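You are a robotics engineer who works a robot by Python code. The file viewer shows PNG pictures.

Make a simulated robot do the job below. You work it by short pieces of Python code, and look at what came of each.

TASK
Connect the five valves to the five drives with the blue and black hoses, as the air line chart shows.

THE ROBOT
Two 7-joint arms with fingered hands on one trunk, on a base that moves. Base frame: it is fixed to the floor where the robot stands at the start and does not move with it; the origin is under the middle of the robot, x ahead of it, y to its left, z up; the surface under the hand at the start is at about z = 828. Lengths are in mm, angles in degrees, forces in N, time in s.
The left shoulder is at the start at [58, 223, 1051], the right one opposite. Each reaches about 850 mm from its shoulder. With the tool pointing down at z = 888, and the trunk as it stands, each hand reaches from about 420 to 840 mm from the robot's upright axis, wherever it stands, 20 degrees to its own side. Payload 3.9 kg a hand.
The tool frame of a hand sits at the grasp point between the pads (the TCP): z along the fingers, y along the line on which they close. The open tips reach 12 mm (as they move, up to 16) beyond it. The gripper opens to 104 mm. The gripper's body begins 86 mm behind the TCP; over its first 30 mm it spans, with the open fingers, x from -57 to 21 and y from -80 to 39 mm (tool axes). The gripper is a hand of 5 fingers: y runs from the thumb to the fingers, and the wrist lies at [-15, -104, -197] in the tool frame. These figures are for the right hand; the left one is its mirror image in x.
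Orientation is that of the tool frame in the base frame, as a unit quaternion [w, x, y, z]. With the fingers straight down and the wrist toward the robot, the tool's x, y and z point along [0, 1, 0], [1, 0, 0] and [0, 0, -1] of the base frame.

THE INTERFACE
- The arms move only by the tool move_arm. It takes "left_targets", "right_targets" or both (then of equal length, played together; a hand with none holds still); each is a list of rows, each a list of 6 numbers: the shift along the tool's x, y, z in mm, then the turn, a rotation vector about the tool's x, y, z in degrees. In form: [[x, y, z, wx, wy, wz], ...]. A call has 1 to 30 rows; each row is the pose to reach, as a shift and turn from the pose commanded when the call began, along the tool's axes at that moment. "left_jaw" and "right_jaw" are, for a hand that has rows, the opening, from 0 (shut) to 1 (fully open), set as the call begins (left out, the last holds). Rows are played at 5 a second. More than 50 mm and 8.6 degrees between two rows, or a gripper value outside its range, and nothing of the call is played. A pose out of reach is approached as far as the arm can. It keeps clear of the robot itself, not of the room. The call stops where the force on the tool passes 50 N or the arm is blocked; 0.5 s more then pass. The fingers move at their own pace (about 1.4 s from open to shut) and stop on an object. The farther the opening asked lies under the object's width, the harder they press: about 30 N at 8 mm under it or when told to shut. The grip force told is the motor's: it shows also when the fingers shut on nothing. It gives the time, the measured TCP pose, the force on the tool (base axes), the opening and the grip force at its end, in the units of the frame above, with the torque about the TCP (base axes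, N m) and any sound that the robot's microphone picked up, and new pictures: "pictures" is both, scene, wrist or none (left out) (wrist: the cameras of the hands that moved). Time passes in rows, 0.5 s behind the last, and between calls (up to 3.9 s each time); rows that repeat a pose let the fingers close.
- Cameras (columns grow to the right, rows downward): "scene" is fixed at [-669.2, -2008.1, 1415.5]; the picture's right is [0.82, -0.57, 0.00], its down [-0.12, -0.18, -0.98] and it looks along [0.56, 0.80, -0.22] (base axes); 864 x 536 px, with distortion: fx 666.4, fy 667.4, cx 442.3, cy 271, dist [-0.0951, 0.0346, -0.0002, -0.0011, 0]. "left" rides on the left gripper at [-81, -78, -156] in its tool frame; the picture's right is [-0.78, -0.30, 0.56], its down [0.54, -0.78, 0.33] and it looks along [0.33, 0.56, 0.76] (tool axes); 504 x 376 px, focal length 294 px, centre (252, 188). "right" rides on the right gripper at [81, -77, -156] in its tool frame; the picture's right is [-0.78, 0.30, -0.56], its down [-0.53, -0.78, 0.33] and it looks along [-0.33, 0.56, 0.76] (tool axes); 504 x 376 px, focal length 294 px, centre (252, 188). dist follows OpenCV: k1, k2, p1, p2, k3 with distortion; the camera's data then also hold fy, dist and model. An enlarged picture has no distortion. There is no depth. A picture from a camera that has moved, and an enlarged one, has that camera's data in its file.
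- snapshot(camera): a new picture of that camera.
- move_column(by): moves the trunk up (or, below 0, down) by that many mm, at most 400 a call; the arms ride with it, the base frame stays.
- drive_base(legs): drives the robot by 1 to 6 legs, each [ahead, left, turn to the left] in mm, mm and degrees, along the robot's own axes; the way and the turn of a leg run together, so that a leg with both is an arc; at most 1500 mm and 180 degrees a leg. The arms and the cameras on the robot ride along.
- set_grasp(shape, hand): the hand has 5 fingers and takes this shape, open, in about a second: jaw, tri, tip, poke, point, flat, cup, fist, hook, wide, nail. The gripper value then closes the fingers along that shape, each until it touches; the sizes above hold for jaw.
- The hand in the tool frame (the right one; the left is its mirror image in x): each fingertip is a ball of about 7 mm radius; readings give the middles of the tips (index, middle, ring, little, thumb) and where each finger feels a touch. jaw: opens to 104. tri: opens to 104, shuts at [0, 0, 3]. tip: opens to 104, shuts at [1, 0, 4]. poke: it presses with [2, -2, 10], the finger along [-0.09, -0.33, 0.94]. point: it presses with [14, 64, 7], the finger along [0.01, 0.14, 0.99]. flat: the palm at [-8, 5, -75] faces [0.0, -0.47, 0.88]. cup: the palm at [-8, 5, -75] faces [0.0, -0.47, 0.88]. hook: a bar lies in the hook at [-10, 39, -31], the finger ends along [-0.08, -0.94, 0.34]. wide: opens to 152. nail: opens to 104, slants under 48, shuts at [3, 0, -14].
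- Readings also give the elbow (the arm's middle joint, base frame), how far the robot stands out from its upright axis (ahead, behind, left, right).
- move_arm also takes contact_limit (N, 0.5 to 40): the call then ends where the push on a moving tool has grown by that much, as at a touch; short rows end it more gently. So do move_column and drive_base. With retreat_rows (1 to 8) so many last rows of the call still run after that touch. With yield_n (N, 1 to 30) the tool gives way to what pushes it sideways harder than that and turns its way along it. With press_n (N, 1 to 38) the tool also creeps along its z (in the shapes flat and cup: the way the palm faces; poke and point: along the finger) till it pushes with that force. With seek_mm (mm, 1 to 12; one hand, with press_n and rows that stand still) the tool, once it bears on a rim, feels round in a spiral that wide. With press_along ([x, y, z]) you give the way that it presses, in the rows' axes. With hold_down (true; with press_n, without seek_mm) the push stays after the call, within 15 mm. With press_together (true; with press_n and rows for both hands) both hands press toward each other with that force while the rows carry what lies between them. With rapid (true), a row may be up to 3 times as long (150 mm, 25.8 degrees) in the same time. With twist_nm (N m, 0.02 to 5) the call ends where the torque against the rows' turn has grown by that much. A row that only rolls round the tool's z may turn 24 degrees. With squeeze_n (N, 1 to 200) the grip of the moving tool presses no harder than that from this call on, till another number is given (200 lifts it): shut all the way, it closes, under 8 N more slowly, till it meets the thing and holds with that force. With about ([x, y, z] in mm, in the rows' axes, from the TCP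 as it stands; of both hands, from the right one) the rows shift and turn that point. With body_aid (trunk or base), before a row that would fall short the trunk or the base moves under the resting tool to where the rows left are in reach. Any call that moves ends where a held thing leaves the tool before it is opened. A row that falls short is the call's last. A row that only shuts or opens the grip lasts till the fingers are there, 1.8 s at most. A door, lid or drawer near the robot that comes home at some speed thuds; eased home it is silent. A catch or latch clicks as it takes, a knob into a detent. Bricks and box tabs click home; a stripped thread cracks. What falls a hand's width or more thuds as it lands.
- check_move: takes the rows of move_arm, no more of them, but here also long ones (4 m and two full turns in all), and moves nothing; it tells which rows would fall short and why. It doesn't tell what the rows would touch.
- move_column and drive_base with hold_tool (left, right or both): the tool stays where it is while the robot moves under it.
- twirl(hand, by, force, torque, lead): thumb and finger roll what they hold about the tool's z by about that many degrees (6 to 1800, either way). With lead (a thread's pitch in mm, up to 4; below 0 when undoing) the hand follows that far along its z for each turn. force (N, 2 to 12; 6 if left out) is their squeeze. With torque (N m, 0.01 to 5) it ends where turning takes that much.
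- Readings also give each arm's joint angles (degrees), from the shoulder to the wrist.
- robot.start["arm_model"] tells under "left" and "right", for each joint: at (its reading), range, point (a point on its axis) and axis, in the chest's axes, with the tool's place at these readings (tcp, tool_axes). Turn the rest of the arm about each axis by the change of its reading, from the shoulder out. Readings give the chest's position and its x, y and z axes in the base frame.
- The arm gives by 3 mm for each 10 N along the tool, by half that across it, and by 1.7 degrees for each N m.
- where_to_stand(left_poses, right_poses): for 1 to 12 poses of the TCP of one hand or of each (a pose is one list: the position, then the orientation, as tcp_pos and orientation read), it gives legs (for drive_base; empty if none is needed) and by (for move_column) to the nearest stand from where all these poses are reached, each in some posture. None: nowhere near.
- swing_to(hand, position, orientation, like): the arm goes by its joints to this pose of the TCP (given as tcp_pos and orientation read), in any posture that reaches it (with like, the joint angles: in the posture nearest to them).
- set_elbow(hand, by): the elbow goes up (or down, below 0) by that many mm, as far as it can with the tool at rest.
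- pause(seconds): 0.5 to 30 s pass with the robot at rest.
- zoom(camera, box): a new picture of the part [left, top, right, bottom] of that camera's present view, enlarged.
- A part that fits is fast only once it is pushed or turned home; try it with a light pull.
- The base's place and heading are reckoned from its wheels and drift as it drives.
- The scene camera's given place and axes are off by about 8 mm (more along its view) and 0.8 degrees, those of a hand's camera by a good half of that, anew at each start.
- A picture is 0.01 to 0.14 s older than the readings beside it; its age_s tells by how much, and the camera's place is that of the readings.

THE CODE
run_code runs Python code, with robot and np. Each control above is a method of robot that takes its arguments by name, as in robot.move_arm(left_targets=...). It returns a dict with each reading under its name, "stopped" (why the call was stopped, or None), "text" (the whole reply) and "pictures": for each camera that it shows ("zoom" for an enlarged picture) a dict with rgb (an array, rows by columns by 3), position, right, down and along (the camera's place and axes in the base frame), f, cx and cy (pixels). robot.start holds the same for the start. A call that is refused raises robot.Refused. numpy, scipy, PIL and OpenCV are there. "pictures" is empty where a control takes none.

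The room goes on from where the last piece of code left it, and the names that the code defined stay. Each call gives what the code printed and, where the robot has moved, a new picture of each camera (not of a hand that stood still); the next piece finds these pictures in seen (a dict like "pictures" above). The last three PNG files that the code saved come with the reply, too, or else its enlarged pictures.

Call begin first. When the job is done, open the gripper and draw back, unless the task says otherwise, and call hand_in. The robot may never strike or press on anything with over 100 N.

Request:
begin()

```text
The code runs in /workdir/runs/start0.
time: 0.0
left_tcp_pos: [601.7, 103.9, 1103.3]
left_orientation: [-0.001, 0.707, 0.708, 0.0]
left_force: [0.1, -0.4, 0.5]
left_ft_torque: [-0.02, 0.0, -0.04]
left_opening: 103.2
left_grip_force: 0.1
left_shape: jaw
left_fingertips: [[-6.1, 58.0, 3.0], [10.8, 59.1, 4.2], [27.9, 60.5, -0.3], [43.5, 57.2, -19.0], [0.3, -59.5, 1.8]]
left_joint angles: [101.2, 13.4, -40.4, 78.4, 43.8, -114.3, 38.9]
left_elbow: [377.7, 289.3, 1076.7]
right_tcp_pos: [384.7, -338.6, 1091.4]
right_orientation: [0.0, 0.707, 0.707, 0.0]
right_force: [-0.1, 0.0, -0.2]
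right_ft_torque: [-0.02, 0.02, 0.02]
right_opening: 103.7
right_grip_force: 0.0
right_shape: jaw
right_fingertips: [[5.6, 57.7, 2.7], [-11.3, 59.5, 4.0], [-27.5, 59.0, -1.1], [-43.1, 57.3, -19.8], [1.2, -59.2, 2.1]]
right_joint angles: [95.5, 69.0, -29.2, 120.1, -91.7, 115.3, -136.8]
right_elbow: [186.0, -525.0, 1059.5]
trunk travel left (down, up): [-175.0, 216.0]
robot x, y, heading: [-1.9, 0.4, -0.2]
stands out: [677.0, 424.0, 362.0, 605.0]
chest position: [20.3, -1.3, 1055.1]
chest axes: [[0.9857, 0.0002, -0.1684], [0.0, 1.0, 0.0014], [0.1684, -0.0014, 0.9857]]
at 0 s; pictures: scene, right, left
```

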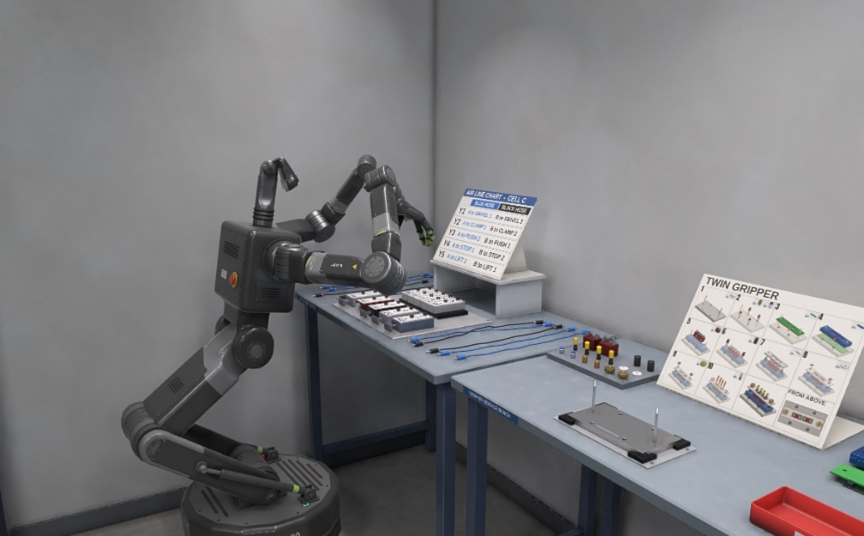

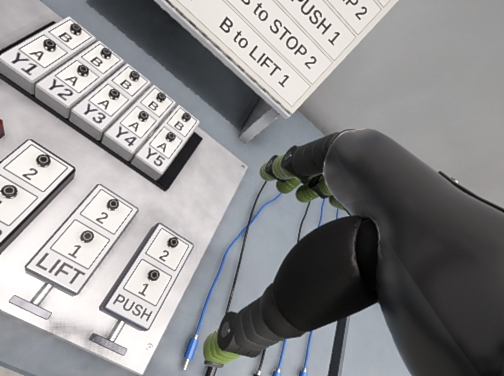

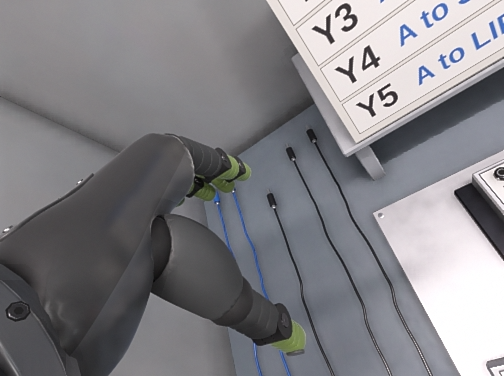

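```python
print(robot.start.keys())
print(robot.start['text'] if 'text' in robot.start else '')
for k,v in robot.start['pictures'].items():
    print(k,{a:b for a,b in v.items() if a!='rgb'})
print(robot.start['arm_model'])
from PIL import Image
z=robot.zoom(camera='scene',box=[420,180,560,290]); Image.fromarray(z['pictures']['zoom']['rgb']).save('chart.png')
z=robot.zoom(camera='scene',box=[300,260,480,360]); Image.fromarray(z['pictures']['zoom']['rgb']).save('board.png')
z=robot.zoom(camera='scene',box=[400,290,600,390]); Image.fromarray(z['pictures']['zoom']['rgb']).save('hoses.png')
print(z['text'])
print({a:b for a,b in z['pictures']['zoom'].items() if a!='rgb'}, z['pictures']['zoom']['rgb'].shape)
```

```text
dict_keys(['stopped', 'text', 'time', 'left_tcp_pos', 'left_orientation', 'left_force', 'left_ft_torque', 'left_opening', 'left_grip_force', 'left_shape', 'left_fingertips', 'left_joint angles', 'left_elbow', 'right_tcp_pos', 'right_orientation', 'right_force', 'right_ft_torque', 'right_opening', 'right_grip_force', 'right_shape', 'right_fingertips', 'right_joint angles', 'right_elbow', 'trunk travel left (down, up)', 'robot x, y, heading', 'stands out', 'chest position', 'chest axes', 'pictures', 'arm_model'])
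time: 0.0
left_tcp_pos: [601.7, 103.9, 1103.3]
left_orientation: [-0.001, 0.707, 0.708, 0.0]
left_force: [0.1, -0.4, 0.5]
left_ft_torque: [-0.02, 0.0, -0.04]
left_opening: 103.2
left_grip_force: 0.1
left_shape: jaw
left_fingertips: [[-6.1, 58.0, 3.0], [10.8, 59.1, 4.2], [27.9, 60.5, -0.3], [43.5, 57.2, -19.0], [0.3, -59.5, 1.8]]
left_joint angles: [101.2, 13.4, -40.4, 78.4, 43.8, -114.3, 38.9]
left_elbow: [377.7, 289.3, 1076.7]
right_tcp_pos: [384.7, -338.6, 1091.4]
right_orientation: [0.0, 0.707, 0.707, 0.0]
right_force: [-0.1, 0.0, -0.2]
right_ft_torque: [-0.02, 0.02, 0.02]
right_opening: 103.7
right_grip_force: 0.0
right_shape: jaw
right_fingertips: [[5.6, 57.7, 2.7], [-11.3, 59.5, 4.0], [-27.5, 59.0, -1.1], [-43.1, 57.3, -19.8], [1.2, -59.2, 2.1]]
right_joint angles: [95.5, 69.0, -29.2, 120.1, -91.7, 115.3, -136.8]
right_elbow: [186.0, -525.0, 1059.5]
trunk travel left (down, up): [-175.0, 216.0]
robot x, y, heading: [-1.9, 0.4, -0.2]
stands out: [677.0, 424.0, 362.0, 605.0]
chest position: [20.3, -1.3, 1055.1]
chest axes: [[0.9857, 0.0002, -0.1684], [0.0, 1.0, 0.0014], [0.1684, -0.0014, 0.9857]]
scene {'position': array([ -669.2, -2008.1,  1415.5]), 'right': array([ 0.8228, -0.5684,  0.    ]), 'down': array([-0.1224, -0.1773, -0.9765]), 'along': array([ 0.555 ,  0.8035, -0.2154]), 'f': 666.4, 'cx': 442.3, 'cy': 271.0, 'fy': 667.4, 'dist': array([-0.0951,  0.0346, -0.0002, -0.0011,  0.    ]), 'model': 'radial', 'age_s': 0.038}
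right {'position': array([ 307.6, -258.7, 1247.2]), 'right': array([ 0.2945, -0.7764,  0.5572]), 'down': array([-0.7775, -0.5337, -0.3326]), 'along': array([ 0.5556, -0.3352, -0.7609]), 'f': 293.9, 'cx': 252.0, 'cy': 188.0, 'age_s': 0.036}
left {'position': array([ 524.8,   22.9, 1259. ]), 'right': array([-0.2958, -0.7758, -0.5572]), 'down': array([-0.7775,  0.5346, -0.3315]), 'along': array([ 0.5551,  0.3351, -0.7613]), 'f': 293.9, 'cx': 252.0, 'cy': 188.0, 'age_s': 0.051}
{'left': {'at': [101.25, 13.37, -40.39, 78.45, 43.77, -114.28, 38.9], 'range': [[-66.0, 170.0], [-23.0, 147.0], [-147.0, 147.0], [2.0, 144.0], [-164.0, 164.0], [-115.0, 115.0], [-172.0, 172.0]], 'point': [[37.9, 155.0, 0.2], [37.9, 224.5, 0.1], [131.7, 247.2, 18.9], [350.4, 287.7, 78.3], [387.3, 239.5, 156.3], [425.9, 122.2, 320.8], [465.9, 122.2, 283.0]], 'axis': [[-0.0002, -1.0, 0.0014], [-0.197, 0.0014, 0.9804], [-0.9539, -0.2312, -0.1913], [0.3001, -0.7419, -0.5996], [-0.1877, 0.5703, -0.7997], [-0.4303, -0.7796, -0.455], [-0.7276, 0.0013, 0.686]], 'slides': [False, False, False, False, False, False, False], 'tcp': [562.0, 106.9, 143.9], 'tool_axes': [[-0.0006, 1.0, -0.0025], [0.9857, 0.001, 0.1683], [0.1683, -0.0024, -0.9857]]}, 'right': {'at': [95.47, 69.02, -29.22, 120.11, -91.68, 115.28, -136.81], 'range': [[-66.0, 170.0], [-23.0, 147.0], [-147.0, 147.0], [2.0, 144.0], [-164.0, 164.0], [-115.0, 115.0], [-172.0, 172.0]], 'point': [[37.9, -152.1, 0.6], [37.8, -221.6, 0.7], [72.8, -313.4, 4.2], [161.9, -524.0, 30.8], [185.3, -478.3, 115.2], [214.2, -350.7, 273.8], [254.3, -350.8, 236.2]], 'axis': [[-0.0002, -1.0, 0.0014], [0.0972, -0.0014, -0.9953], [0.3561, -0.9338, 0.0361], [-0.8586, -0.3117, 0.407], [0.1404, 0.6206, 0.7714], [-0.4677, 0.7283, -0.5008], [0.7291, -0.0024, -0.6844]], 'slides': [False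, False, False, False, False, False, False], 'tcp': [350.7, -336.3, 97.2], 'tool_axes': [[0.001, 1.0, -0.0024], [0.9854, -0.0006, 0.1704], [0.1704, -0.0026, -0.9854]]}}
4.29 times; it has an f, cx and cy of its own
{'position': array([ -669.2, -2008.1,  1415.5]), 'right': array([ 0.8228, -0.5684,  0.    ]), 'down': array([-0.1224, -0.1773, -0.9765]), 'along': array([ 0.555 ,  0.8035, -0.2154]), 'f': 2855.8, 'cx': 181.7, 'cy': -28.9, 'age_s': 0.038} (538, 864, 3)
at 0 s; pictures: chart.png, board.png, hoses.png
```

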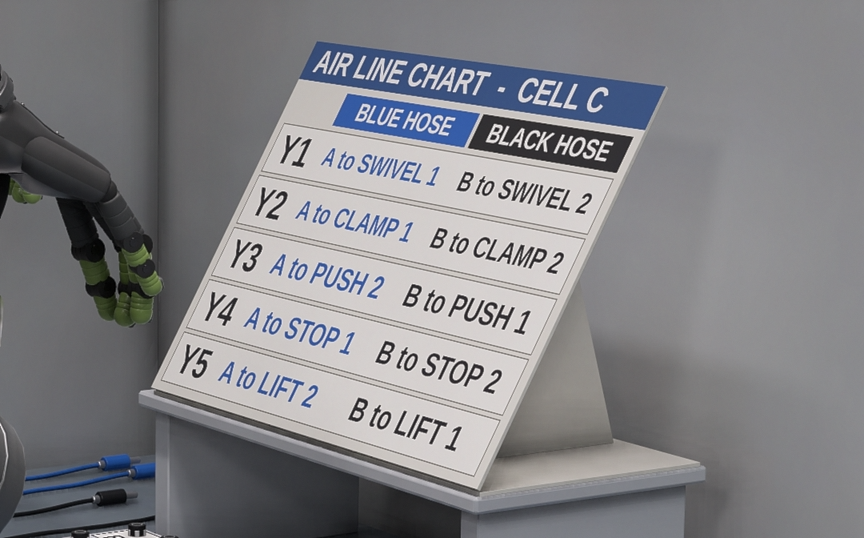

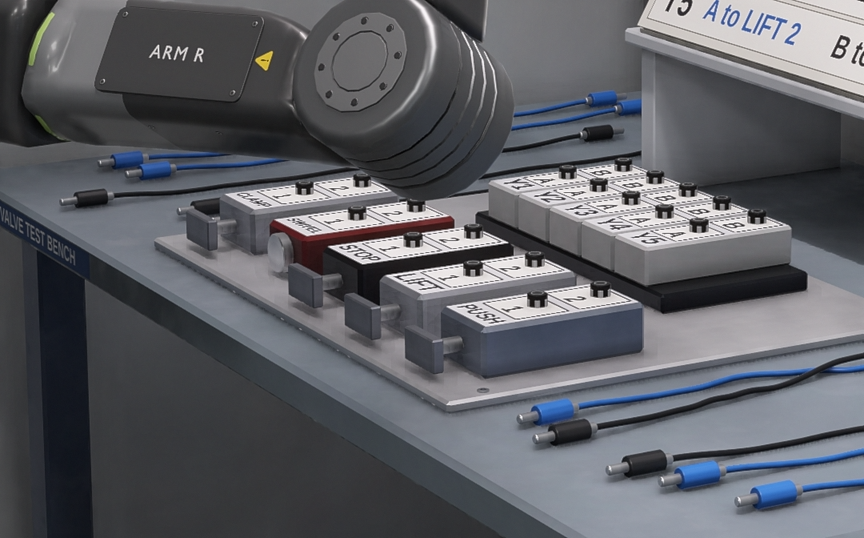

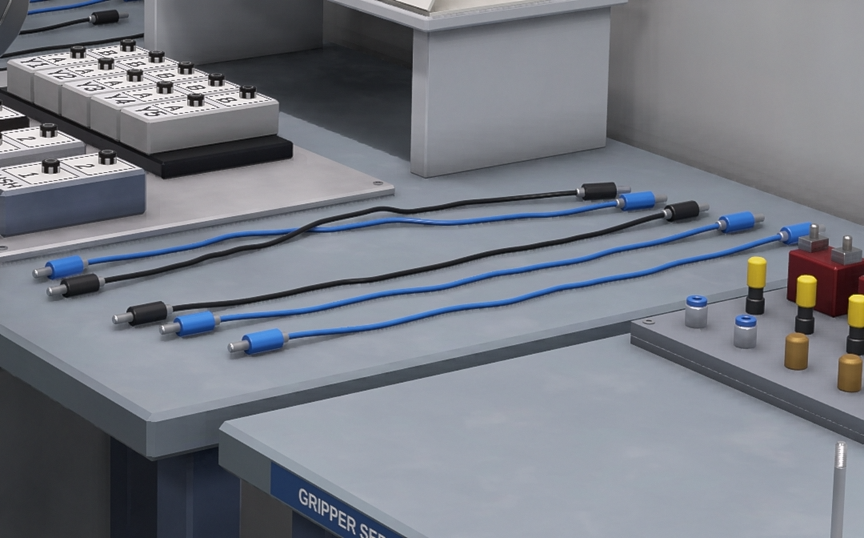

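```python
z=robot.zoom(camera='scene',box=[405,330,475,370]); Image.fromarray(z['pictures']['zoom']['rgb']).save('a.png')
z=robot.zoom(camera='right',box=[0,0,252,188]); Image.fromarray(z['pictures']['zoom']['rgb']).save('b.png')
z=robot.zoom(camera='right',box=[40,188,292,376]); Image.fromarray(z['pictures']['zoom']['rgb']).save('c.png')
print(z['pictures']['zoom']['rgb'].shape)
```

```text
(376, 504, 3)
at 0 s; pictures: a.png, b.png, c.png
```

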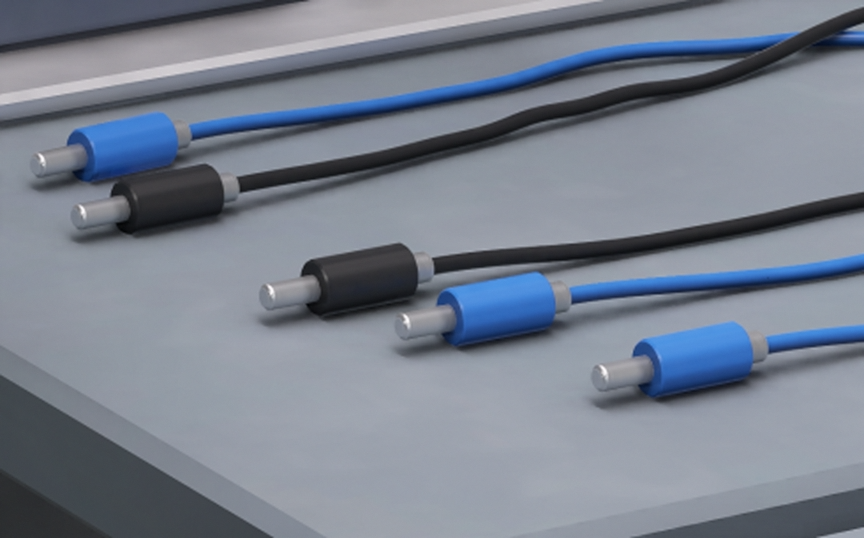

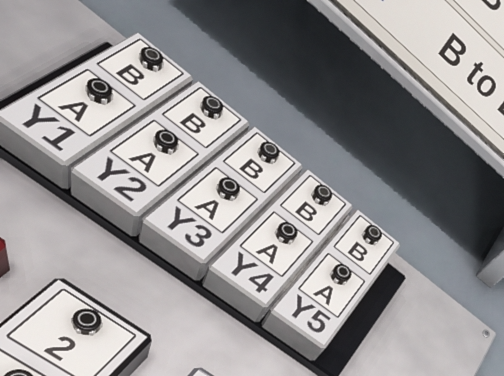

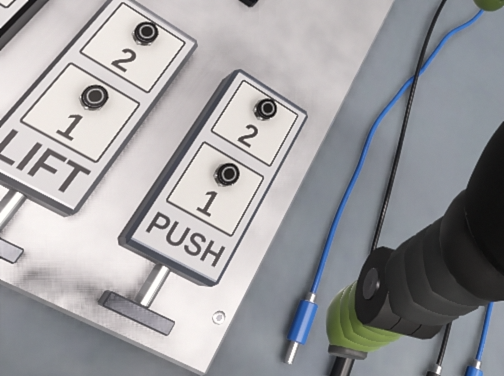

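```python
src = r'''
import numpy as np, cv2, pickle
from scipy.spatial.transform import Rotation as Rot, Slerp
from PIL import Image
np.set_printoptions(precision=2, suppress=True, linewidth=160)
def q2R(q): return Rot.from_quat([q[1],q[2],q[3],q[0]]).as_matrix()
def R2q(R):
    q=Rot.from_matrix(R).as_quat(); return [float(q[3]),float(q[0]),float(q[1]),float(q[2])]
def unit(v): v=np.array(v,float); return v/np.linalg.norm(v)
def rotv(axis,deg): return Rot.from_rotvec(unit(axis)*np.radians(deg)).as_matrix()
def ray(c,u,v):
    if 'dist' in c and c['dist'] is not None:
        K=np.array([[c['f'],0,c['cx']],[0,c.get('fy',c['f']),c['cy']],[0,0,1]])
        x,y=cv2.undistortPoints(np.array([[[u,v]]],float),K,np.array(c['dist']))[0,0]
    else: x,y=(u-c['cx'])/c['f'],(v-c['cy'])/c['f']
    return np.array(c['position']),unit(x*np.array(c['right'])+y*np.array(c['down'])+np.array(c['along']))
def onz(c,u,v,z):
    o,d=ray(c,u,v); return o+d*(z-o[2])/d[2]
def proj(c,P):
    P=np.array(P,float)-c['position']; w=P@c['along']
    return np.stack([c['cx']+c['f']*(P@c['right'])/w, c['cy']+c['f']*(P@c['down'])/w],-1)
def tri(rays):
    A=np.zeros((3,3));b=np.zeros(3)
    for o,d in rays:
        M=np.eye(3)-np.outer(d,d);A+=M;b+=M@o
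    P=np.linalg.solve(A,b)
    return P,[float(np.linalg.norm(np.cross(P-o,d))) for o,d in rays]
def save(im,name): Image.fromarray(im).save(name)
'''
open('h1.py','w').write(src); exec(src)
S=robot.start['pictures']
def P(c,u,v,z): print((u,v),onz(S[c],u,v,z))
print('right cam')
for uv in [(75,29),(49,45),(186,117),(170,137),(172,242),(153,275),(113,204),(87,236),(43,160),(9,191)]: P('right',*uv,875)
for uv in [(190,348),(246,166),(140,376)]: P('right',*uv,832)
print('left cam')
for uv in [(311,135),(291,153),(272,200),(375,213),(378,178)]: P('left',*uv,833)
sc=S['scene']
print('scene')
for uv in [(436,378),(415,341),(420,345),(433,351),(445,353),(462,357),(538,323),(549,326),(558,327),(572,329),(586,331),(325,293),(318,296),(503,319),(541,313),(295,288)]: P('scene',*uv,833)
# chart corners
print(tri([ray(S['right'],289,117),ray(sc,420+483/864*140,180+489/864*140)]))
print(tri([ray(S['left'],358,138),ray(sc,420+152/864*140,180+389/864*140)]))
print(tri([ray(S['right'],186,117),ray(sc,300+757/864*180,260+211/864*180)]))
print(tri([ray(S['right'],153,275),ray(sc,300+537/864*180,260+294/864*180)]))
```

```text
right cam
(75, 29) [632.02 -87.69 875.  ]
(49, 45) [583.93 -84.41 875.  ]
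(186, 117) [ 620.49 -273.44  875.  ]
(170, 137) [ 571.3  -269.96  875.  ]
(172, 242) [ 434.73 -343.53  875.  ]
(153, 275) [ 388.02 -341.05  875.  ]
(113, 204) [ 441.12 -257.65  875.  ]
(87, 236) [ 394.47 -254.24  875.  ]
(43, 160) [ 446.58 -170.15  875.  ]
(9, 191) [ 400.02 -167.16  875.  ]
(190, 348) [ 335.11 -439.73  832.  ]
(246, 166) [ 645.25 -413.92  832.  ]
(140, 376) [ 288.7  -391.99  832.  ]
left cam
(311, 135) [857.86  66.35 833.  ]
(291, 153) [850.52 113.1  833.  ]
(272, 200) [788.56 182.31 833.  ]
(375, 213) [676.91  46.18 833.  ]
(378, 178) [720.69  16.14 833.  ]
scene
(436, 378) [ 156.09 -787.3   833.  ]
(415, 341) [ 262.26 -527.42  833.  ]
(420, 345) [ 255.17 -563.85  833.  ]
(433, 351) [ 256.9  -624.34  833.  ]
(445, 353) [ 273.9  -655.19  833.  ]
(462, 357) [ 292.23 -705.17  833.  ]
(538, 323) [ 656.64 -594.79  833.  ]
(549, 326) [ 662.57 -636.24  833.  ]
(558, 327) [ 677.41 -658.9   833.  ]
(572, 329) [ 697.09 -696.87  833.  ]
(586, 331) [ 716.41 -734.21  833.  ]
(325, 293) [285.09 103.68 833.  ]
(318, 296) [246.95  78.75 833.  ]
(503, 319) [ 597.27 -501.86  833.  ]
(541, 313) [ 738.54 -519.69  833.  ]
(295, 288) [225.63 233.57 833.  ]
(array([ 655.56, -394.47,  986.91]), [9.62406409293645, 9.624064092936484])
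(array([719.71,   6.29, 975.91]), [12.46298312337315, 12.462983123373292])
(array([ 619.42, -266.57,  840.48]), [24.270245152179175, 24.270245152179044])
(array([ 384.22, -343.88,  828.15]), [15.185969071671819, 15.185969071671954])
at 0 s; pictures: none, as the robot has not moved
```

```python
src2 = r'''
ST={'last':robot.start}
LOG=[]
def upd(r):
    ST['last']={**ST['last'],**{k:v for k,v in r.items() if k!='pictures'}}
    return r
def pose(h):
    r=ST['last']; return np.array(r[h+'_tcp_pos'],float), q2R(r[h+'_orientation'])
def brief(r,h):
    print(h,'t',r.get('time'),'stop',r['stopped'],'pos',r[h+'_tcp_pos'],'F',r[h+'_force'],'T',r[h+'_ft_torque'],'open',r[h+'_opening'],'grip',r[h+'_grip_force'],'J',r[h+'_joint angles'])
def rel(h,p,R,base=None):
    p0,R0=base if base is not None else pose(h)
    return [float(x) for x in np.r_[R0.T@(np.array(p)-p0), np.degrees(Rot.from_matrix(R0.T@R).as_rotvec())]]
def path(p0,R0,p,R,mm=30,deg=6):
    p=np.array(p,float); rv=Rot.from_matrix(R0.T@R).as_rotvec()
    n=int(max(1,np.ceil(np.linalg.norm(p-p0)/mm),np.ceil(np.degrees(np.linalg.norm(rv))/deg)))
    return [(p0+(p-p0)*i/n, R0@Rot.from_rotvec(rv*i/n).as_matrix()) for i in range(1,n+1)]
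def play(h,poses,jaw=None,hold=0,**kw):
    poses=list(poses)+[poses[-1]]*hold
    r=None
    while poses:
        ch,poses=poses[:30],poses[30:]
        a={h+'_targets':[rel(h,p,R) for p,R in ch]}
        if jaw is not None: a[h+'_jaw']=float(jaw)
        k=dict(kw)
        if poses: k.pop('pictures',None)
        r=upd(robot.move_arm(**a,**k))
        if r['stopped']: break
    return r
def goto(h,p=None,R=None,mm=30,deg=6,jaw=None,hold=0,quiet=False,**kw):
    p0,R0=pose(h)
    if p is None:p=p0
    if R is None:R=R0
    r=play(h,path(p0,R0,p,R,mm,deg),jaw=jaw,hold=hold,**kw)
    p1,R1=pose(h)
    e=np.linalg.norm(p1-p); ea=np.degrees(Rot.from_matrix(R1.T@R).magnitude())
    if not quiet or r['stopped'] or e>3 or ea>2:
        brief(r,h); print('   err %.1f mm %.1f deg'%(e,ea))
    return r
def check(h,poses):
    r=robot.check_move(**{h+'_targets':[rel(h,p,R) for p,R in poses]})
    return r['text']
def snap(c):
    r=robot.snapshot(camera=c); return r['pictures'][c]
def zoom(c,box):
    return robot.zoom(camera=c,box=[float(b) for b in box])['pictures']['zoom']
def grip(h,jaw,n=1,**kw):
    r=upd(robot.move_arm(**{h+'_targets':[[0,0,0,0,0,0]]*n,h+'_jaw':float(jaw)},**kw)); return r
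def mosaic(ims,name,cols=2):
    ims=[i['rgb'] if isinstance(i,dict) else i for i in ims]
    H=max(i.shape[0] for i in ims);W=max(i.shape[1] for i in ims)
    rows=(len(ims)+cols-1)//cols
    M=np.zeros((rows*H,cols*W,3),np.uint8)
    for k,i in enumerate(ims): M[(k//cols)*H:(k//cols)*H+i.shape[0],(k%cols)*W:(k%cols)*W+i.shape[1]]=i
    save(M,name)
'''
open('h2.py','w').write(src2); exec(src2)
ims=[];ims2=[]
for sh in ['jaw','tri','tip','nail']:
    r=upd(robot.set_grasp(shape=sh,hand='left')); 
    print(sh,r['left_fingertips'])
    r=grip('left',0.3); print(r['left_opening'],r['left_fingertips'])
    r=grip('left',0.125); print(r['left_opening'],r['left_fingertips'])
    z=zoom('scene',[385,185,455,255]); ims.append(cv2.resize(z['rgb'],None,fx=0.8,fy=0.8)); ims2.append(snap('left'))
print(r['text'])
mosaic(ims,'a.png');mosaic(ims2,'b.png')
```

```text
jaw [[-6.1, 58.0, 3.0], [10.8, 59.1, 4.2], [27.9, 60.5, -0.3], [43.5, 57.2, -19.0], [0.3, -59.5, 1.8]]
32.2 [[-6.0, 23.0, 4.9], [11.2, 22.5, 2.8], [27.1, 22.4, 0.1], [42.6, 24.7, -11.4], [0.1, -23.8, 3.0]]
13.2 [[-6.8, 12.7, 4.0], [10.7, 12.6, 4.3], [27.7, 13.9, 0.1], [44.3, 15.7, -12.2], [0.7, -13.0, 1.7]]
tri [[-8.7, 57.6, 3.4], [9.3, 58.5, 3.8], [25.8, -7.4, -51.3], [35.6, -8.6, -56.8], [-0.1, -57.7, 1.9]]
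29.7 [[-8.9, 22.6, 4.5], [8.3, 21.8, 3.7], [25.0, -7.1, -55.4], [36.2, -8.7, -62.3], [-1.2, -22.8, 3.1]]
10.7 [[-7.6, 11.2, 3.6], [8.9, 10.7, 2.8], [25.6, -7.4, -56.3], [36.1, -7.7, -63.2], [-0.2, -9.7, 1.9]]
tip [[-1.1, 57.9, 2.3], [9.6, -3.7, -44.3], [25.7, -7.0, -55.1], [36.0, -8.3, -62.1], [0.1, -58.9, 2.2]]
29.0 [[-1.4, 21.4, 4.4], [8.8, -4.2, -46.8], [25.7, -7.0, -55.1], [37.2, -8.0, -60.4], [-0.6, -23.4, 2.6]]
13.1 [[-0.3, 12.5, 3.0], [9.2, -3.6, -48.4], [25.6, -7.2, -55.4], [35.3, -7.3, -62.0], [-0.6, -13.2, 3.3]]
nail [[0.5, 58.1, 1.4], [8.8, -3.7, -46.7], [25.1, -6.4, -55.8], [35.3, -7.3, -62.0], [0.1, -57.5, 1.3]]
31.5 [[-1.9, 21.4, -14.5], [8.8, -3.7, -46.7], [25.1, -6.4, -55.8], [35.3, -7.3, -62.0], [-1.2, -23.3, -15.2]]
12.9 [[-3.2, 11.9, -14.8], [9.0, -4.2, -48.0], [25.0, -6.8, -56.4], [36.5, -8.6, -61.8], [-3.4, -13.2, -15.8]]
time: 17.4
left_tcp_pos: [599.1, 106.1, 1104.5]
left_orientation: [-0.002, 0.707, 0.708, 0.0]
left_force: [1.1, -0.6, -0.1]
left_mean force: [0.2, 0.09, -0.26]
left_ft_torque: [-0.04, 0.0, -0.02]
left_opening: 12.9
left_grip_force: 0.1
left_shape: nail
left_fingertips: [[-3.2, 11.9, -14.8], [9.0, -4.2, -48.0], [25.0, -6.8, -56.4], [36.5, -8.6, -61.8], [-3.4, -13.2, -15.8]]
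left_joint angles: [101.3, 13.5, -40.3, 78.6, 43.9, -114.5, 38.8]
left_elbow: [378.0, 286.3, 1075.3]
right_tcp_pos: [384.2, -338.6, 1091.1]
right_orientation: [0.0, 0.707, 0.707, 0.001]
right_force: [-0.8, -0.2, 0.1]
right_mean force: [0.19, 0.05, -0.03]
right_ft_torque: [-0.03, -0.01, 0.0]
right_opening: 103.7
right_grip_force: 0.1
right_shape: jaw
right_fingertips: [[5.6, 57.7, 2.7], [-11.3, 59.5, 4.0], [-27.5, 59.0, -1.1], [-43.1, 57.3, -19.8], [1.2, -59.2, 2.1]]
right_joint angles: [95.4, 69.1, -29.2, 120.2, -91.6, 115.2, -136.8]
right_elbow: [183.0, -527.3, 1060.2]
left joints allow a turn about the tool's z of: [100.0, -80.0]
trunk travel left (down, up): [-175.0, 216.0]
robot x, y, heading: [-1.9, 0.4, -0.2]
stands out: [656.0, 424.0, 363.0, 605.0]
chest position: [20.3, -1.3, 1055.1]
chest axes: [[0.9857, 0.0002, -0.1684], [0.0, 1.0, 0.0014], [0.1684, -0.0014, 0.9857]]
at 17 s; pictures: scene, left, a.png, b.png
```

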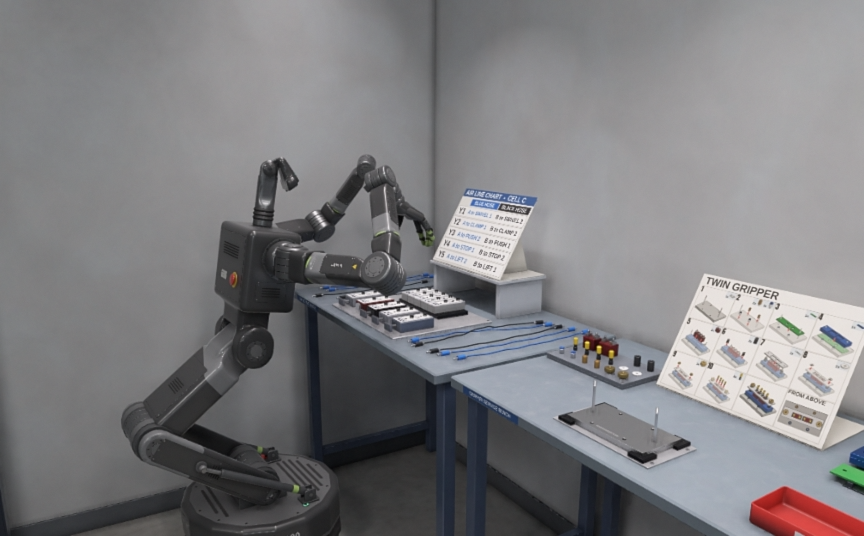

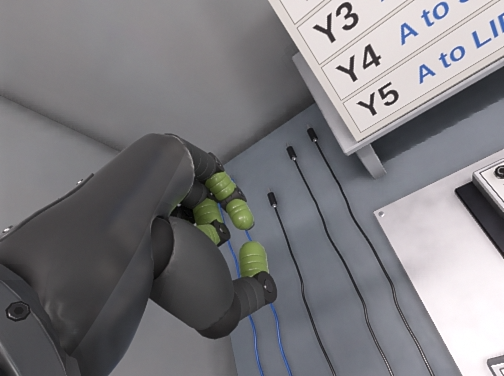

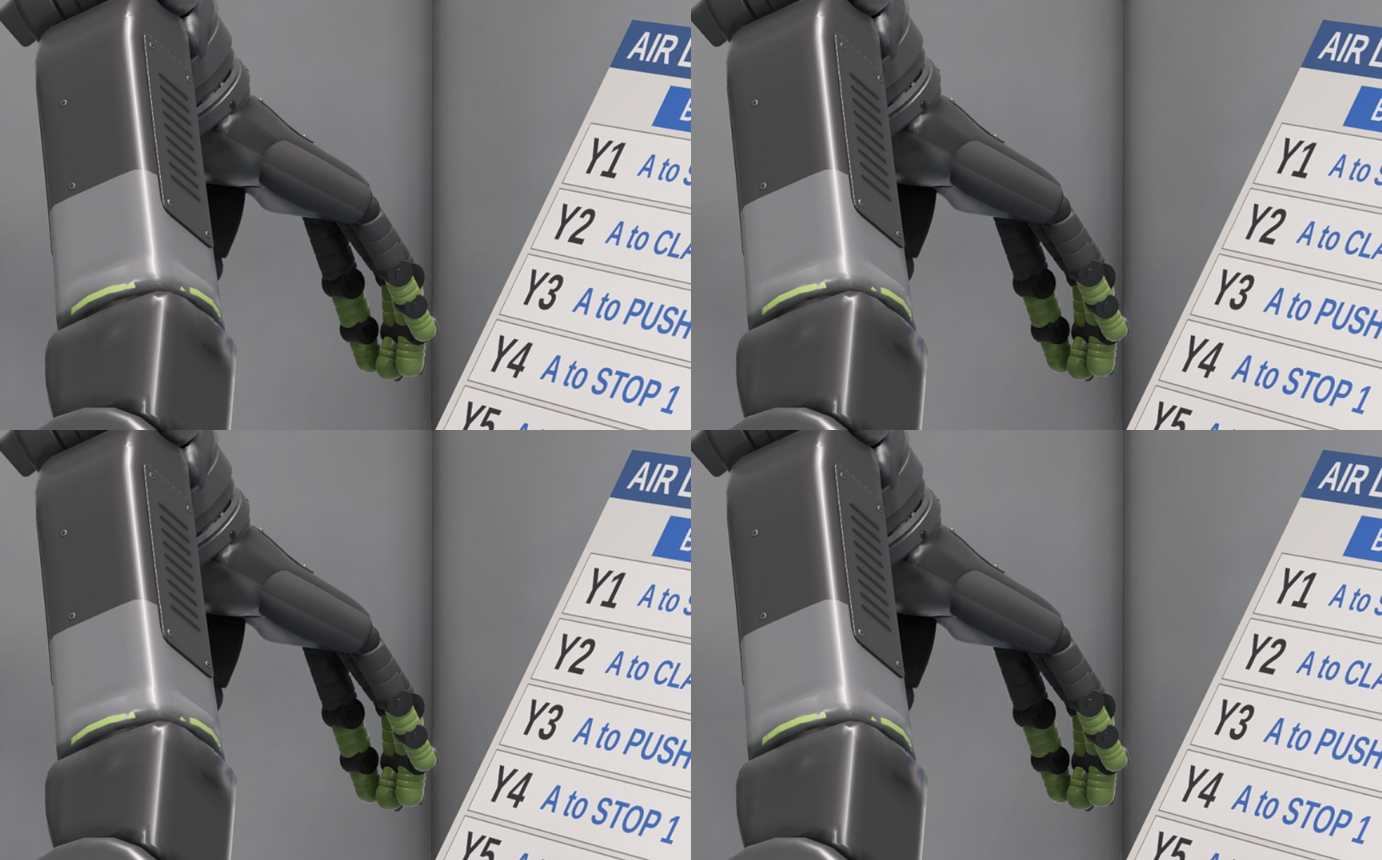

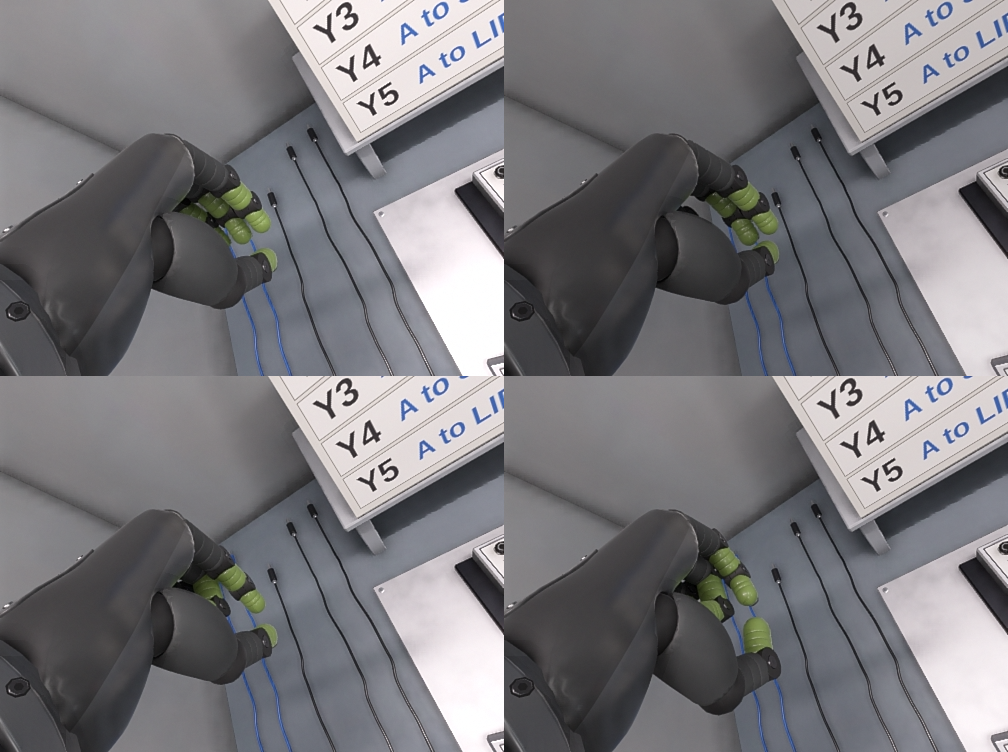

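```python
print([np.abs(ims[0].astype(int)-i).mean() for i in ims])
z1=zoom('scene',[385,185,455,255])
s=snap('scene')
z2=zoom('scene',[384,185,454,255])
mosaic([z1,z2],'a.png')
print(z1['age_s'])
```

```text
[np.float64(0.0), np.float64(0.673525617294338), np.float64(0.672337585119869), np.float64(0.6911800670862361)]
0.041
at 17 s; pictures: a.png
```

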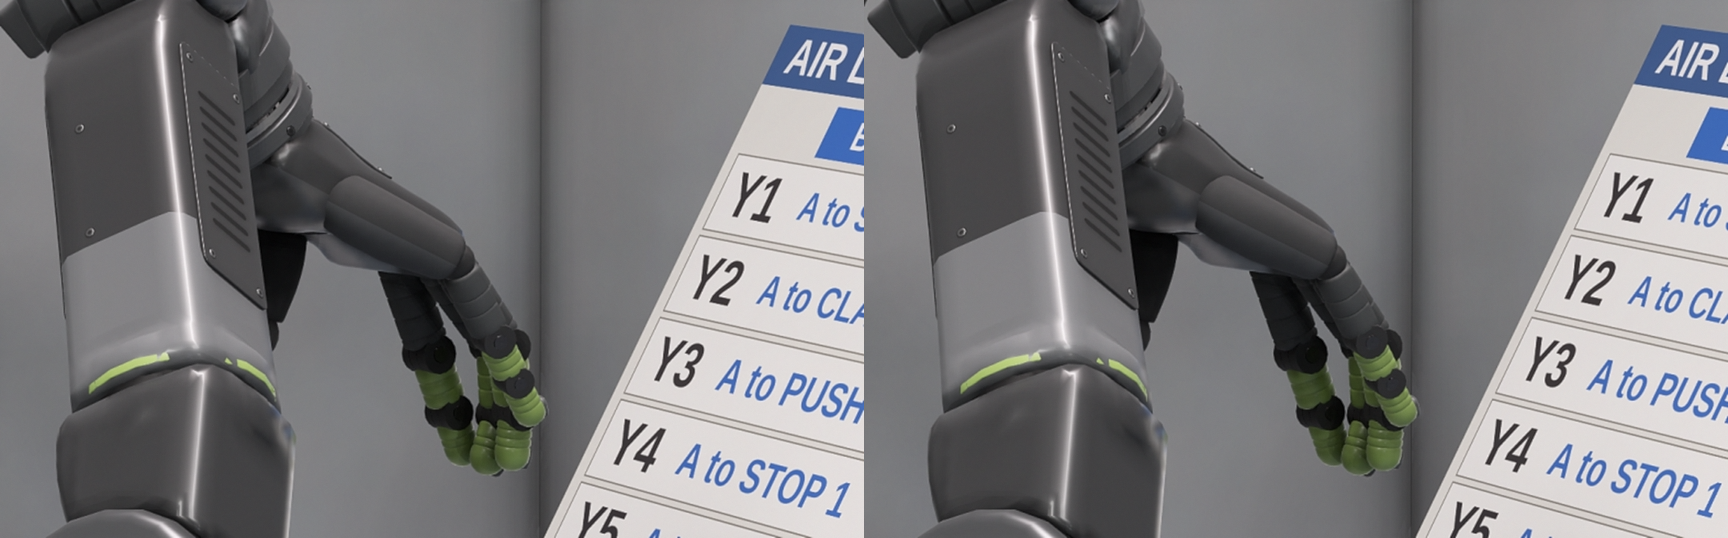

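```python
src3 = r'''
AM=robot.start['arm_model']
def fk_chest(h,q,full=False):
    m=AM[h]; R=np.eye(3); t=np.zeros(3); pts=[];axs=[]
    for i in range(7):
        a=unit(m['axis'][i]); p=np.array(m['point'][i])
        pts.append(R@p+t); axs.append(R@a)
        Ri=Rot.from_rotvec(a*np.radians(q[i]-m['at'][i])).as_matrix()
        t=R@(p-Ri@p)+t; R=R@Ri
    P=R@np.array(m['tcp'])+t; Rt=R@np.array(m['tool_axes']).T
    return (P,Rt,np.array(pts),np.array(axs)) if full else (P,Rt)
def chest(r=None):
    r=r or ST['last']; return np.array(r['chest position'],float), np.array(r['chest axes'],float).T
def fk(h,q,ch=None):
    c,C=ch or chest(); P,R=fk_chest(h,q); return C@P+c, C@R
def ik(h,p,R,q0,ch=None,it=60,margin=3):
    c,C=ch or chest(); pt=C.T@(np.array(p)-c); Rt=C.T@R
    rg=np.array(AM[h]['range']); lo=rg[:,0]+margin; hi=rg[:,1]-margin
    q=np.clip(np.array(q0,float),lo,hi)
    for k in range(it):
        P,Rr,pts,axs=fk_chest(h,q,True)
        e=np.r_[(pt-P)/200, Rot.from_matrix(Rt@Rr.T).as_rotvec()]
        if np.linalg.norm(e)<1e-3: break
        J=np.r_[np.cross(axs,P-pts).T/200, axs.T]
        act=np.ones(7)
        for _ in range(3):
            Ja=J*act
            dq=Ja.T@np.linalg.solve(Ja@Ja.T+1e-3*np.eye(6),e)
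            bad=((q<=lo+1e-6)&(dq<0))|((q>=hi-1e-6)&(dq>0))
            if not bad.any(): break
            act[bad]=0
        dq=np.degrees(dq); m=np.abs(dq).max()
        if m>20: dq*=20/m
        q=np.clip(q+dq,lo,hi)
    P,Rr=fk_chest(h,q)
    return q,np.linalg.norm(pt-P),np.degrees(Rot.from_matrix(Rt@Rr.T).magnitude())
'''
open('h3.py','w').write(src3); exec(src3)
CH={0:chest()}
for by in (100,100):
    r=upd(robot.move_column(by=by)); print(r['text']); CH[max(CH)+by]=chest()
for h in ('left','right'):
    print(fk(h,ST['last'][h+'_joint angles']),pose(h))
```

```text
time: 19.3
left_tcp_pos: [601.1, 104.8, 1202.1]
left_orientation: [0.001, 0.707, 0.707, -0.001]
left_force: [-0.6, 0.2, 0.5]
left_ft_torque: [0.0, 0.02, 0.01]
left_opening: 13.4
left_grip_force: 0.1
left_shape: nail
left_fingertips: [[-2.6, 14.0, -13.3], [9.3, -4.2, -46.6], [25.0, -6.6, -55.3], [36.5, -8.6, -61.8], [-2.8, -13.9, -14.6]]
left_joint angles: [90.6, 6.6, -30.7, 70.9, 29.9, -112.7, 28.9]
left_elbow: [352.6, 249.9, 1166.6]
right_tcp_pos: [385.7, -338.8, 1190.1]
right_orientation: [0.001, 0.707, 0.707, 0.0]
right_force: [0.3, -1.2, 0.4]
right_ft_torque: [0.01, 0.02, 0.04]
right_opening: 103.7
right_grip_force: 0.0
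right_shape: jaw
right_fingertips: [[5.6, 57.7, 2.7], [-11.3, 59.5, 4.0], [-27.5, 59.0, -1.1], [-43.1, 57.3, -19.8], [1.2, -59.2, 2.1]]
right_joint angles: [86.4, 66.3, -31.5, 116.7, -97.5, 112.6, -139.8]
right_elbow: [168.9, -524.1, 1162.6]
trunk travel left (down, up): [-275.0, 116.0]
robot x, y, heading: [-1.9, 0.4, -0.2]
stands out: [658.0, 380.0, 321.0, 599.0]
chest position: [-13.5, -2.1, 1162.8]
chest axes: [[0.9987, 0.0001, -0.0504], [0.0, 1.0, 0.0015], [0.0504, -0.0015, 0.9987]]
time: 21.1
left_tcp_pos: [600.5, 104.0, 1302.1]
left_orientation: [0.0, 0.707, 0.707, -0.001]
left_force: [-0.5, 0.5, 0.0]
left_ft_torque: [-0.02, 0.0, 0.0]
left_opening: 13.4
left_grip_force: 0.0
left_shape: nail
left_fingertips: [[-2.6, 14.0, -13.3], [9.3, -4.2, -46.6], [25.0, -6.6, -55.3], [36.5, -8.6, -61.8], [-2.8, -13.9, -14.6]]
left_joint angles: [87.1, 1.5, -22.9, 66.4, 19.9, -112.5, 22.2]
left_elbow: [338.9, 222.9, 1259.1]
right_tcp_pos: [386.2, -340.1, 1289.6]
right_orientation: [0.001, 0.707, 0.707, 0.0]
right_force: [1.0, 0.4, 0.3]
right_ft_torque: [-0.03, 0.01, 0.01]
right_opening: 103.7
right_grip_force: 0.1
right_shape: jaw
right_fingertips: [[5.6, 57.7, 2.7], [-11.3, 59.5, 4.0], [-27.5, 59.0, -1.1], [-43.1, 57.3, -19.8], [1.2, -59.2, 2.1]]
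right_joint angles: [85.4, 65.5, -34.4, 114.6, -98.8, 111.2, -140.8]
right_elbow: [156.4, -514.9, 1264.1]
trunk travel left (down, up): [-375.0, 16.0]
robot x, y, heading: [-1.9, 0.4, -0.2]
stands out: [658.0, 315.0, 288.0, 597.0]
chest position: [-26.7, -1.6, 1258.9]
chest axes: [[1.0, 0.0, -0.0036], [0.0, 1.0, 0.0017], [0.0036, -0.0017, 1.0]]
(array([ 598.79,  107.1 , 1303.38]), array([[-0.,  1.,  0.],
       [ 1.,  0., -0.],
       [-0.,  0., -1.]])) (array([ 600.5,  104. , 1302.1]), array([[-0.,  1., -0.],
       [ 1., -0., -0.],
       [-0., -0., -1.]]))
(array([ 383.4 , -338.1 , 1291.49]), array([[ 0.  ,  1.  ,  0.01],
       [ 1.  , -0.  , -0.  ],
       [-0.  ,  0.01, -1.  ]])) (array([ 386.2, -340.1, 1289.6]), array([[ 0.,  1.,  0.],
       [ 1.,  0., -0.],
       [-0.,  0., -1.]]))
at 21 s; pictures: scene, right, left
```

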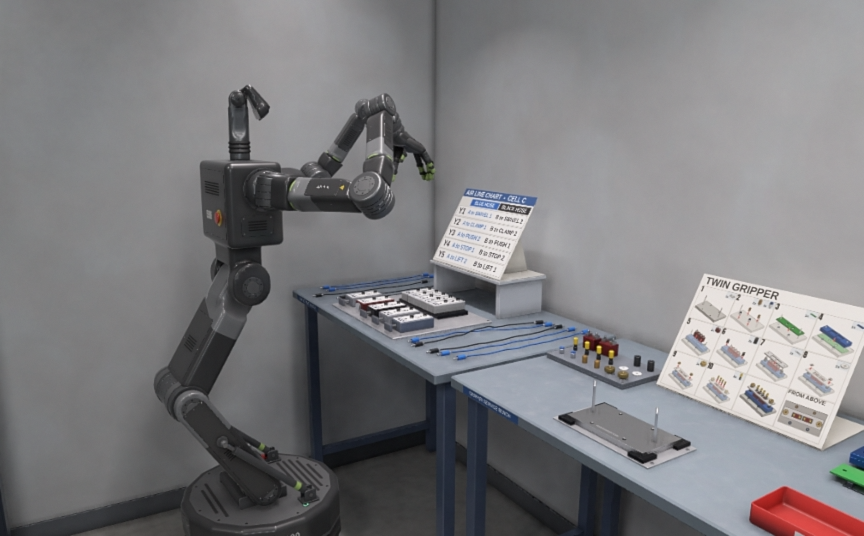

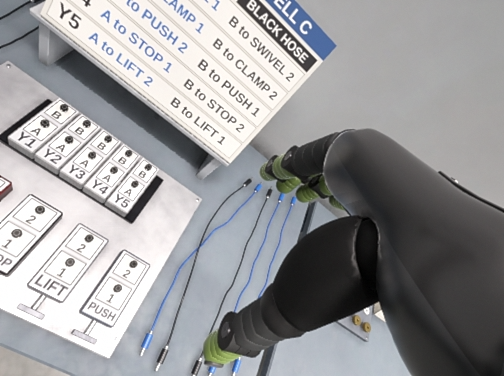

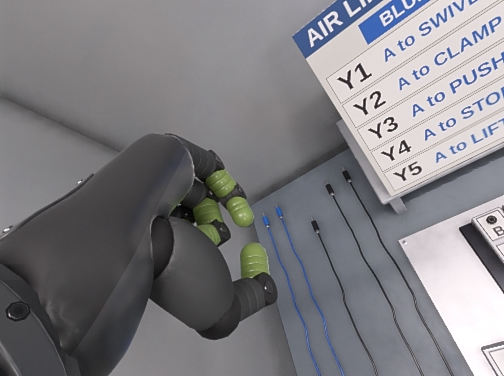

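```python
R_DOWN=np.array([[0,1,0],[1,0,0],[0,0,-1.]])
Z=np.array([0,0,1.]);X=np.array([1.,0,0]);Y=np.array([0,1.,0])
upd(robot.set_grasp(shape='tip',hand='right')); upd(robot.set_grasp(shape='tip',hand='left'))
grip('left',0.125)
R1=rotv(Z,57)@R_DOWN
print(check('right',[([420,-380,1080],R1)]))
r=goto('right',[420,-380,1080],R1,jaw=0.125)
c=snap('scene'); uv=proj(c,pose('right')[0]); print(uv)
z=zoom('scene',[uv[0]-70,uv[1]-75,uv[0]+70,uv[1]+12]); save(z['rgb'],'a.png')
print(r['right_fingertips'])
```

```text
right hand would fall short: row 1 (row 1: joint 7 at its end (1 is at the shoulder); short by 120.0 mm and 31.0 degrees; another posture of the arm reaches the last pose; with body_aid the robot looks for a place from which the rows are in reach)
right fingertips at the last pose, as now bent (base frame): [[450.0, -329.0, 1080.0], [424.0, -386.0, 1129.0], [436.0, -397.0, 1137.0], [444.0, -405.0, 1142.0], [386.0, -428.0, 1079.0]]
right t 28.7 stop None pos [398.3, -354.4, 1196.6] F [-0.4, -0.5, -0.1] T [-0.02, 0.01, 0.0] open 10.7 grip 0.1 J [51.7, 74.6, -19.0, 114.2, -90.7, 88.1, -171.9]
   err 121.3 mm 31.7 deg
[421.44 199.87]
[[1.1, 12.7, 4.6], [-8.7, -3.7, -48.5], [-24.9, -6.6, -56.4], [-36.4, -7.8, -63.0], [-0.6, -13.7, 2.9]]
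at 29 s; pictures: scene, right, a.png
```

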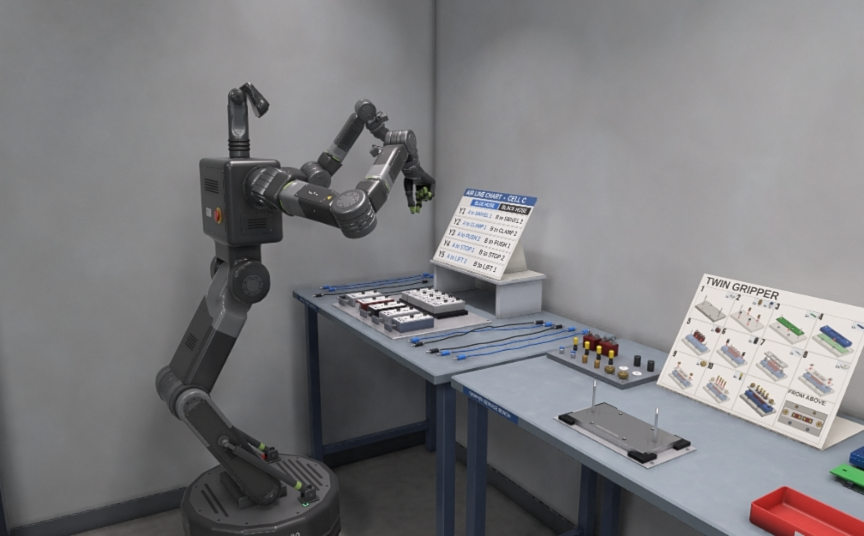

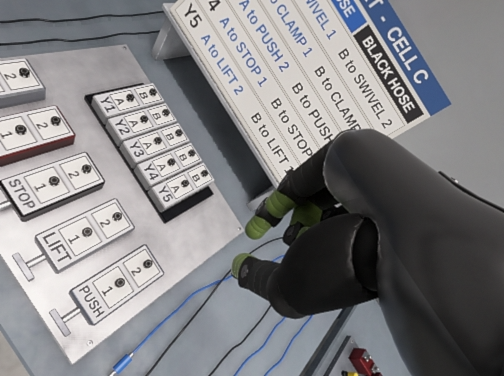

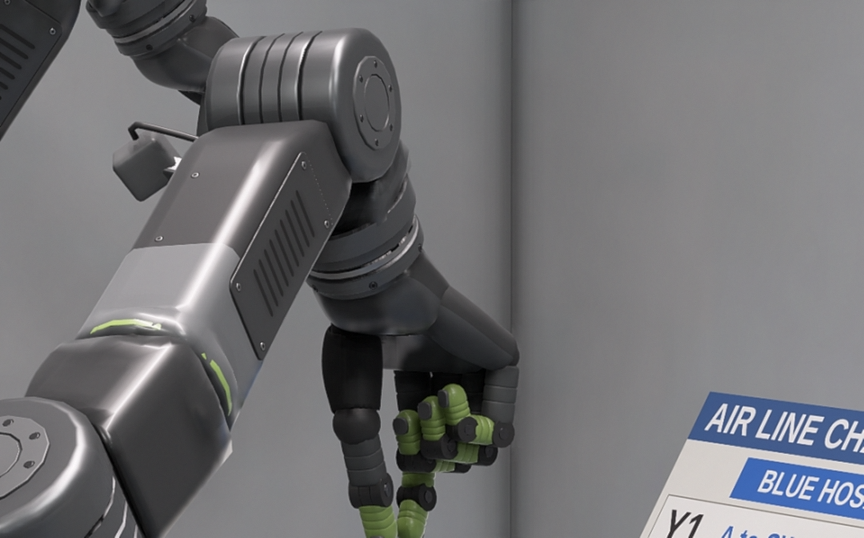

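```python
p,R=pose('right'); print(p,R)
uv=proj(c,p)
z=zoom('scene',[385,165,455,220]); 
im=z['rgb'].copy()
for t in ST['last']['right_fingertips']:
    u=proj(z,p+R@np.array(t)); cv2.circle(im,(int(u[0]),int(u[1])),4,(255,0,0),-1)
save(im,'a.png'); print(z['f'], R.T@z['along'], R.T@z['right'], R.T@z['down'])
V=[seen['right']]
z=zoom('right',[0,60,252,248]); save(z['rgb'],'b.png')
print({k:v for k,v in z.items() if k!='rgb'})
print({k:v for k,v in seen['right'].items() if k!='rgb'})
```

```text
[ 398.3 -354.4 1196.6] [[-0.43  0.9  -0.  ]
 [ 0.9   0.43 -0.  ]
 [ 0.   -0.   -1.  ]]
6486.0 [0.49 0.85 0.21] [-0.87  0.5  -0.  ] [-0.11 -0.18  0.98]
{'position': array([ 293.7, -314.1, 1353.7]), 'right': array([ 0.6 , -0.58,  0.55]), 'down': array([-0.47, -0.82, -0.33]), 'along': array([ 0.64, -0.06, -0.76]), 'f': 587.8, 'cx': 504.0, 'cy': 256.0, 'age_s': 0.023}
{'position': array([ 293.7, -314.1, 1353.7]), 'right': array([ 0.6 , -0.58,  0.55]), 'down': array([-0.47, -0.82, -0.33]), 'along': array([ 0.64, -0.06, -0.76]), 'f': 293.9, 'cx': 252.0, 'cy': 188.0, 'age_s': 0.023}
at 29 s; pictures: a.png, b.png
```

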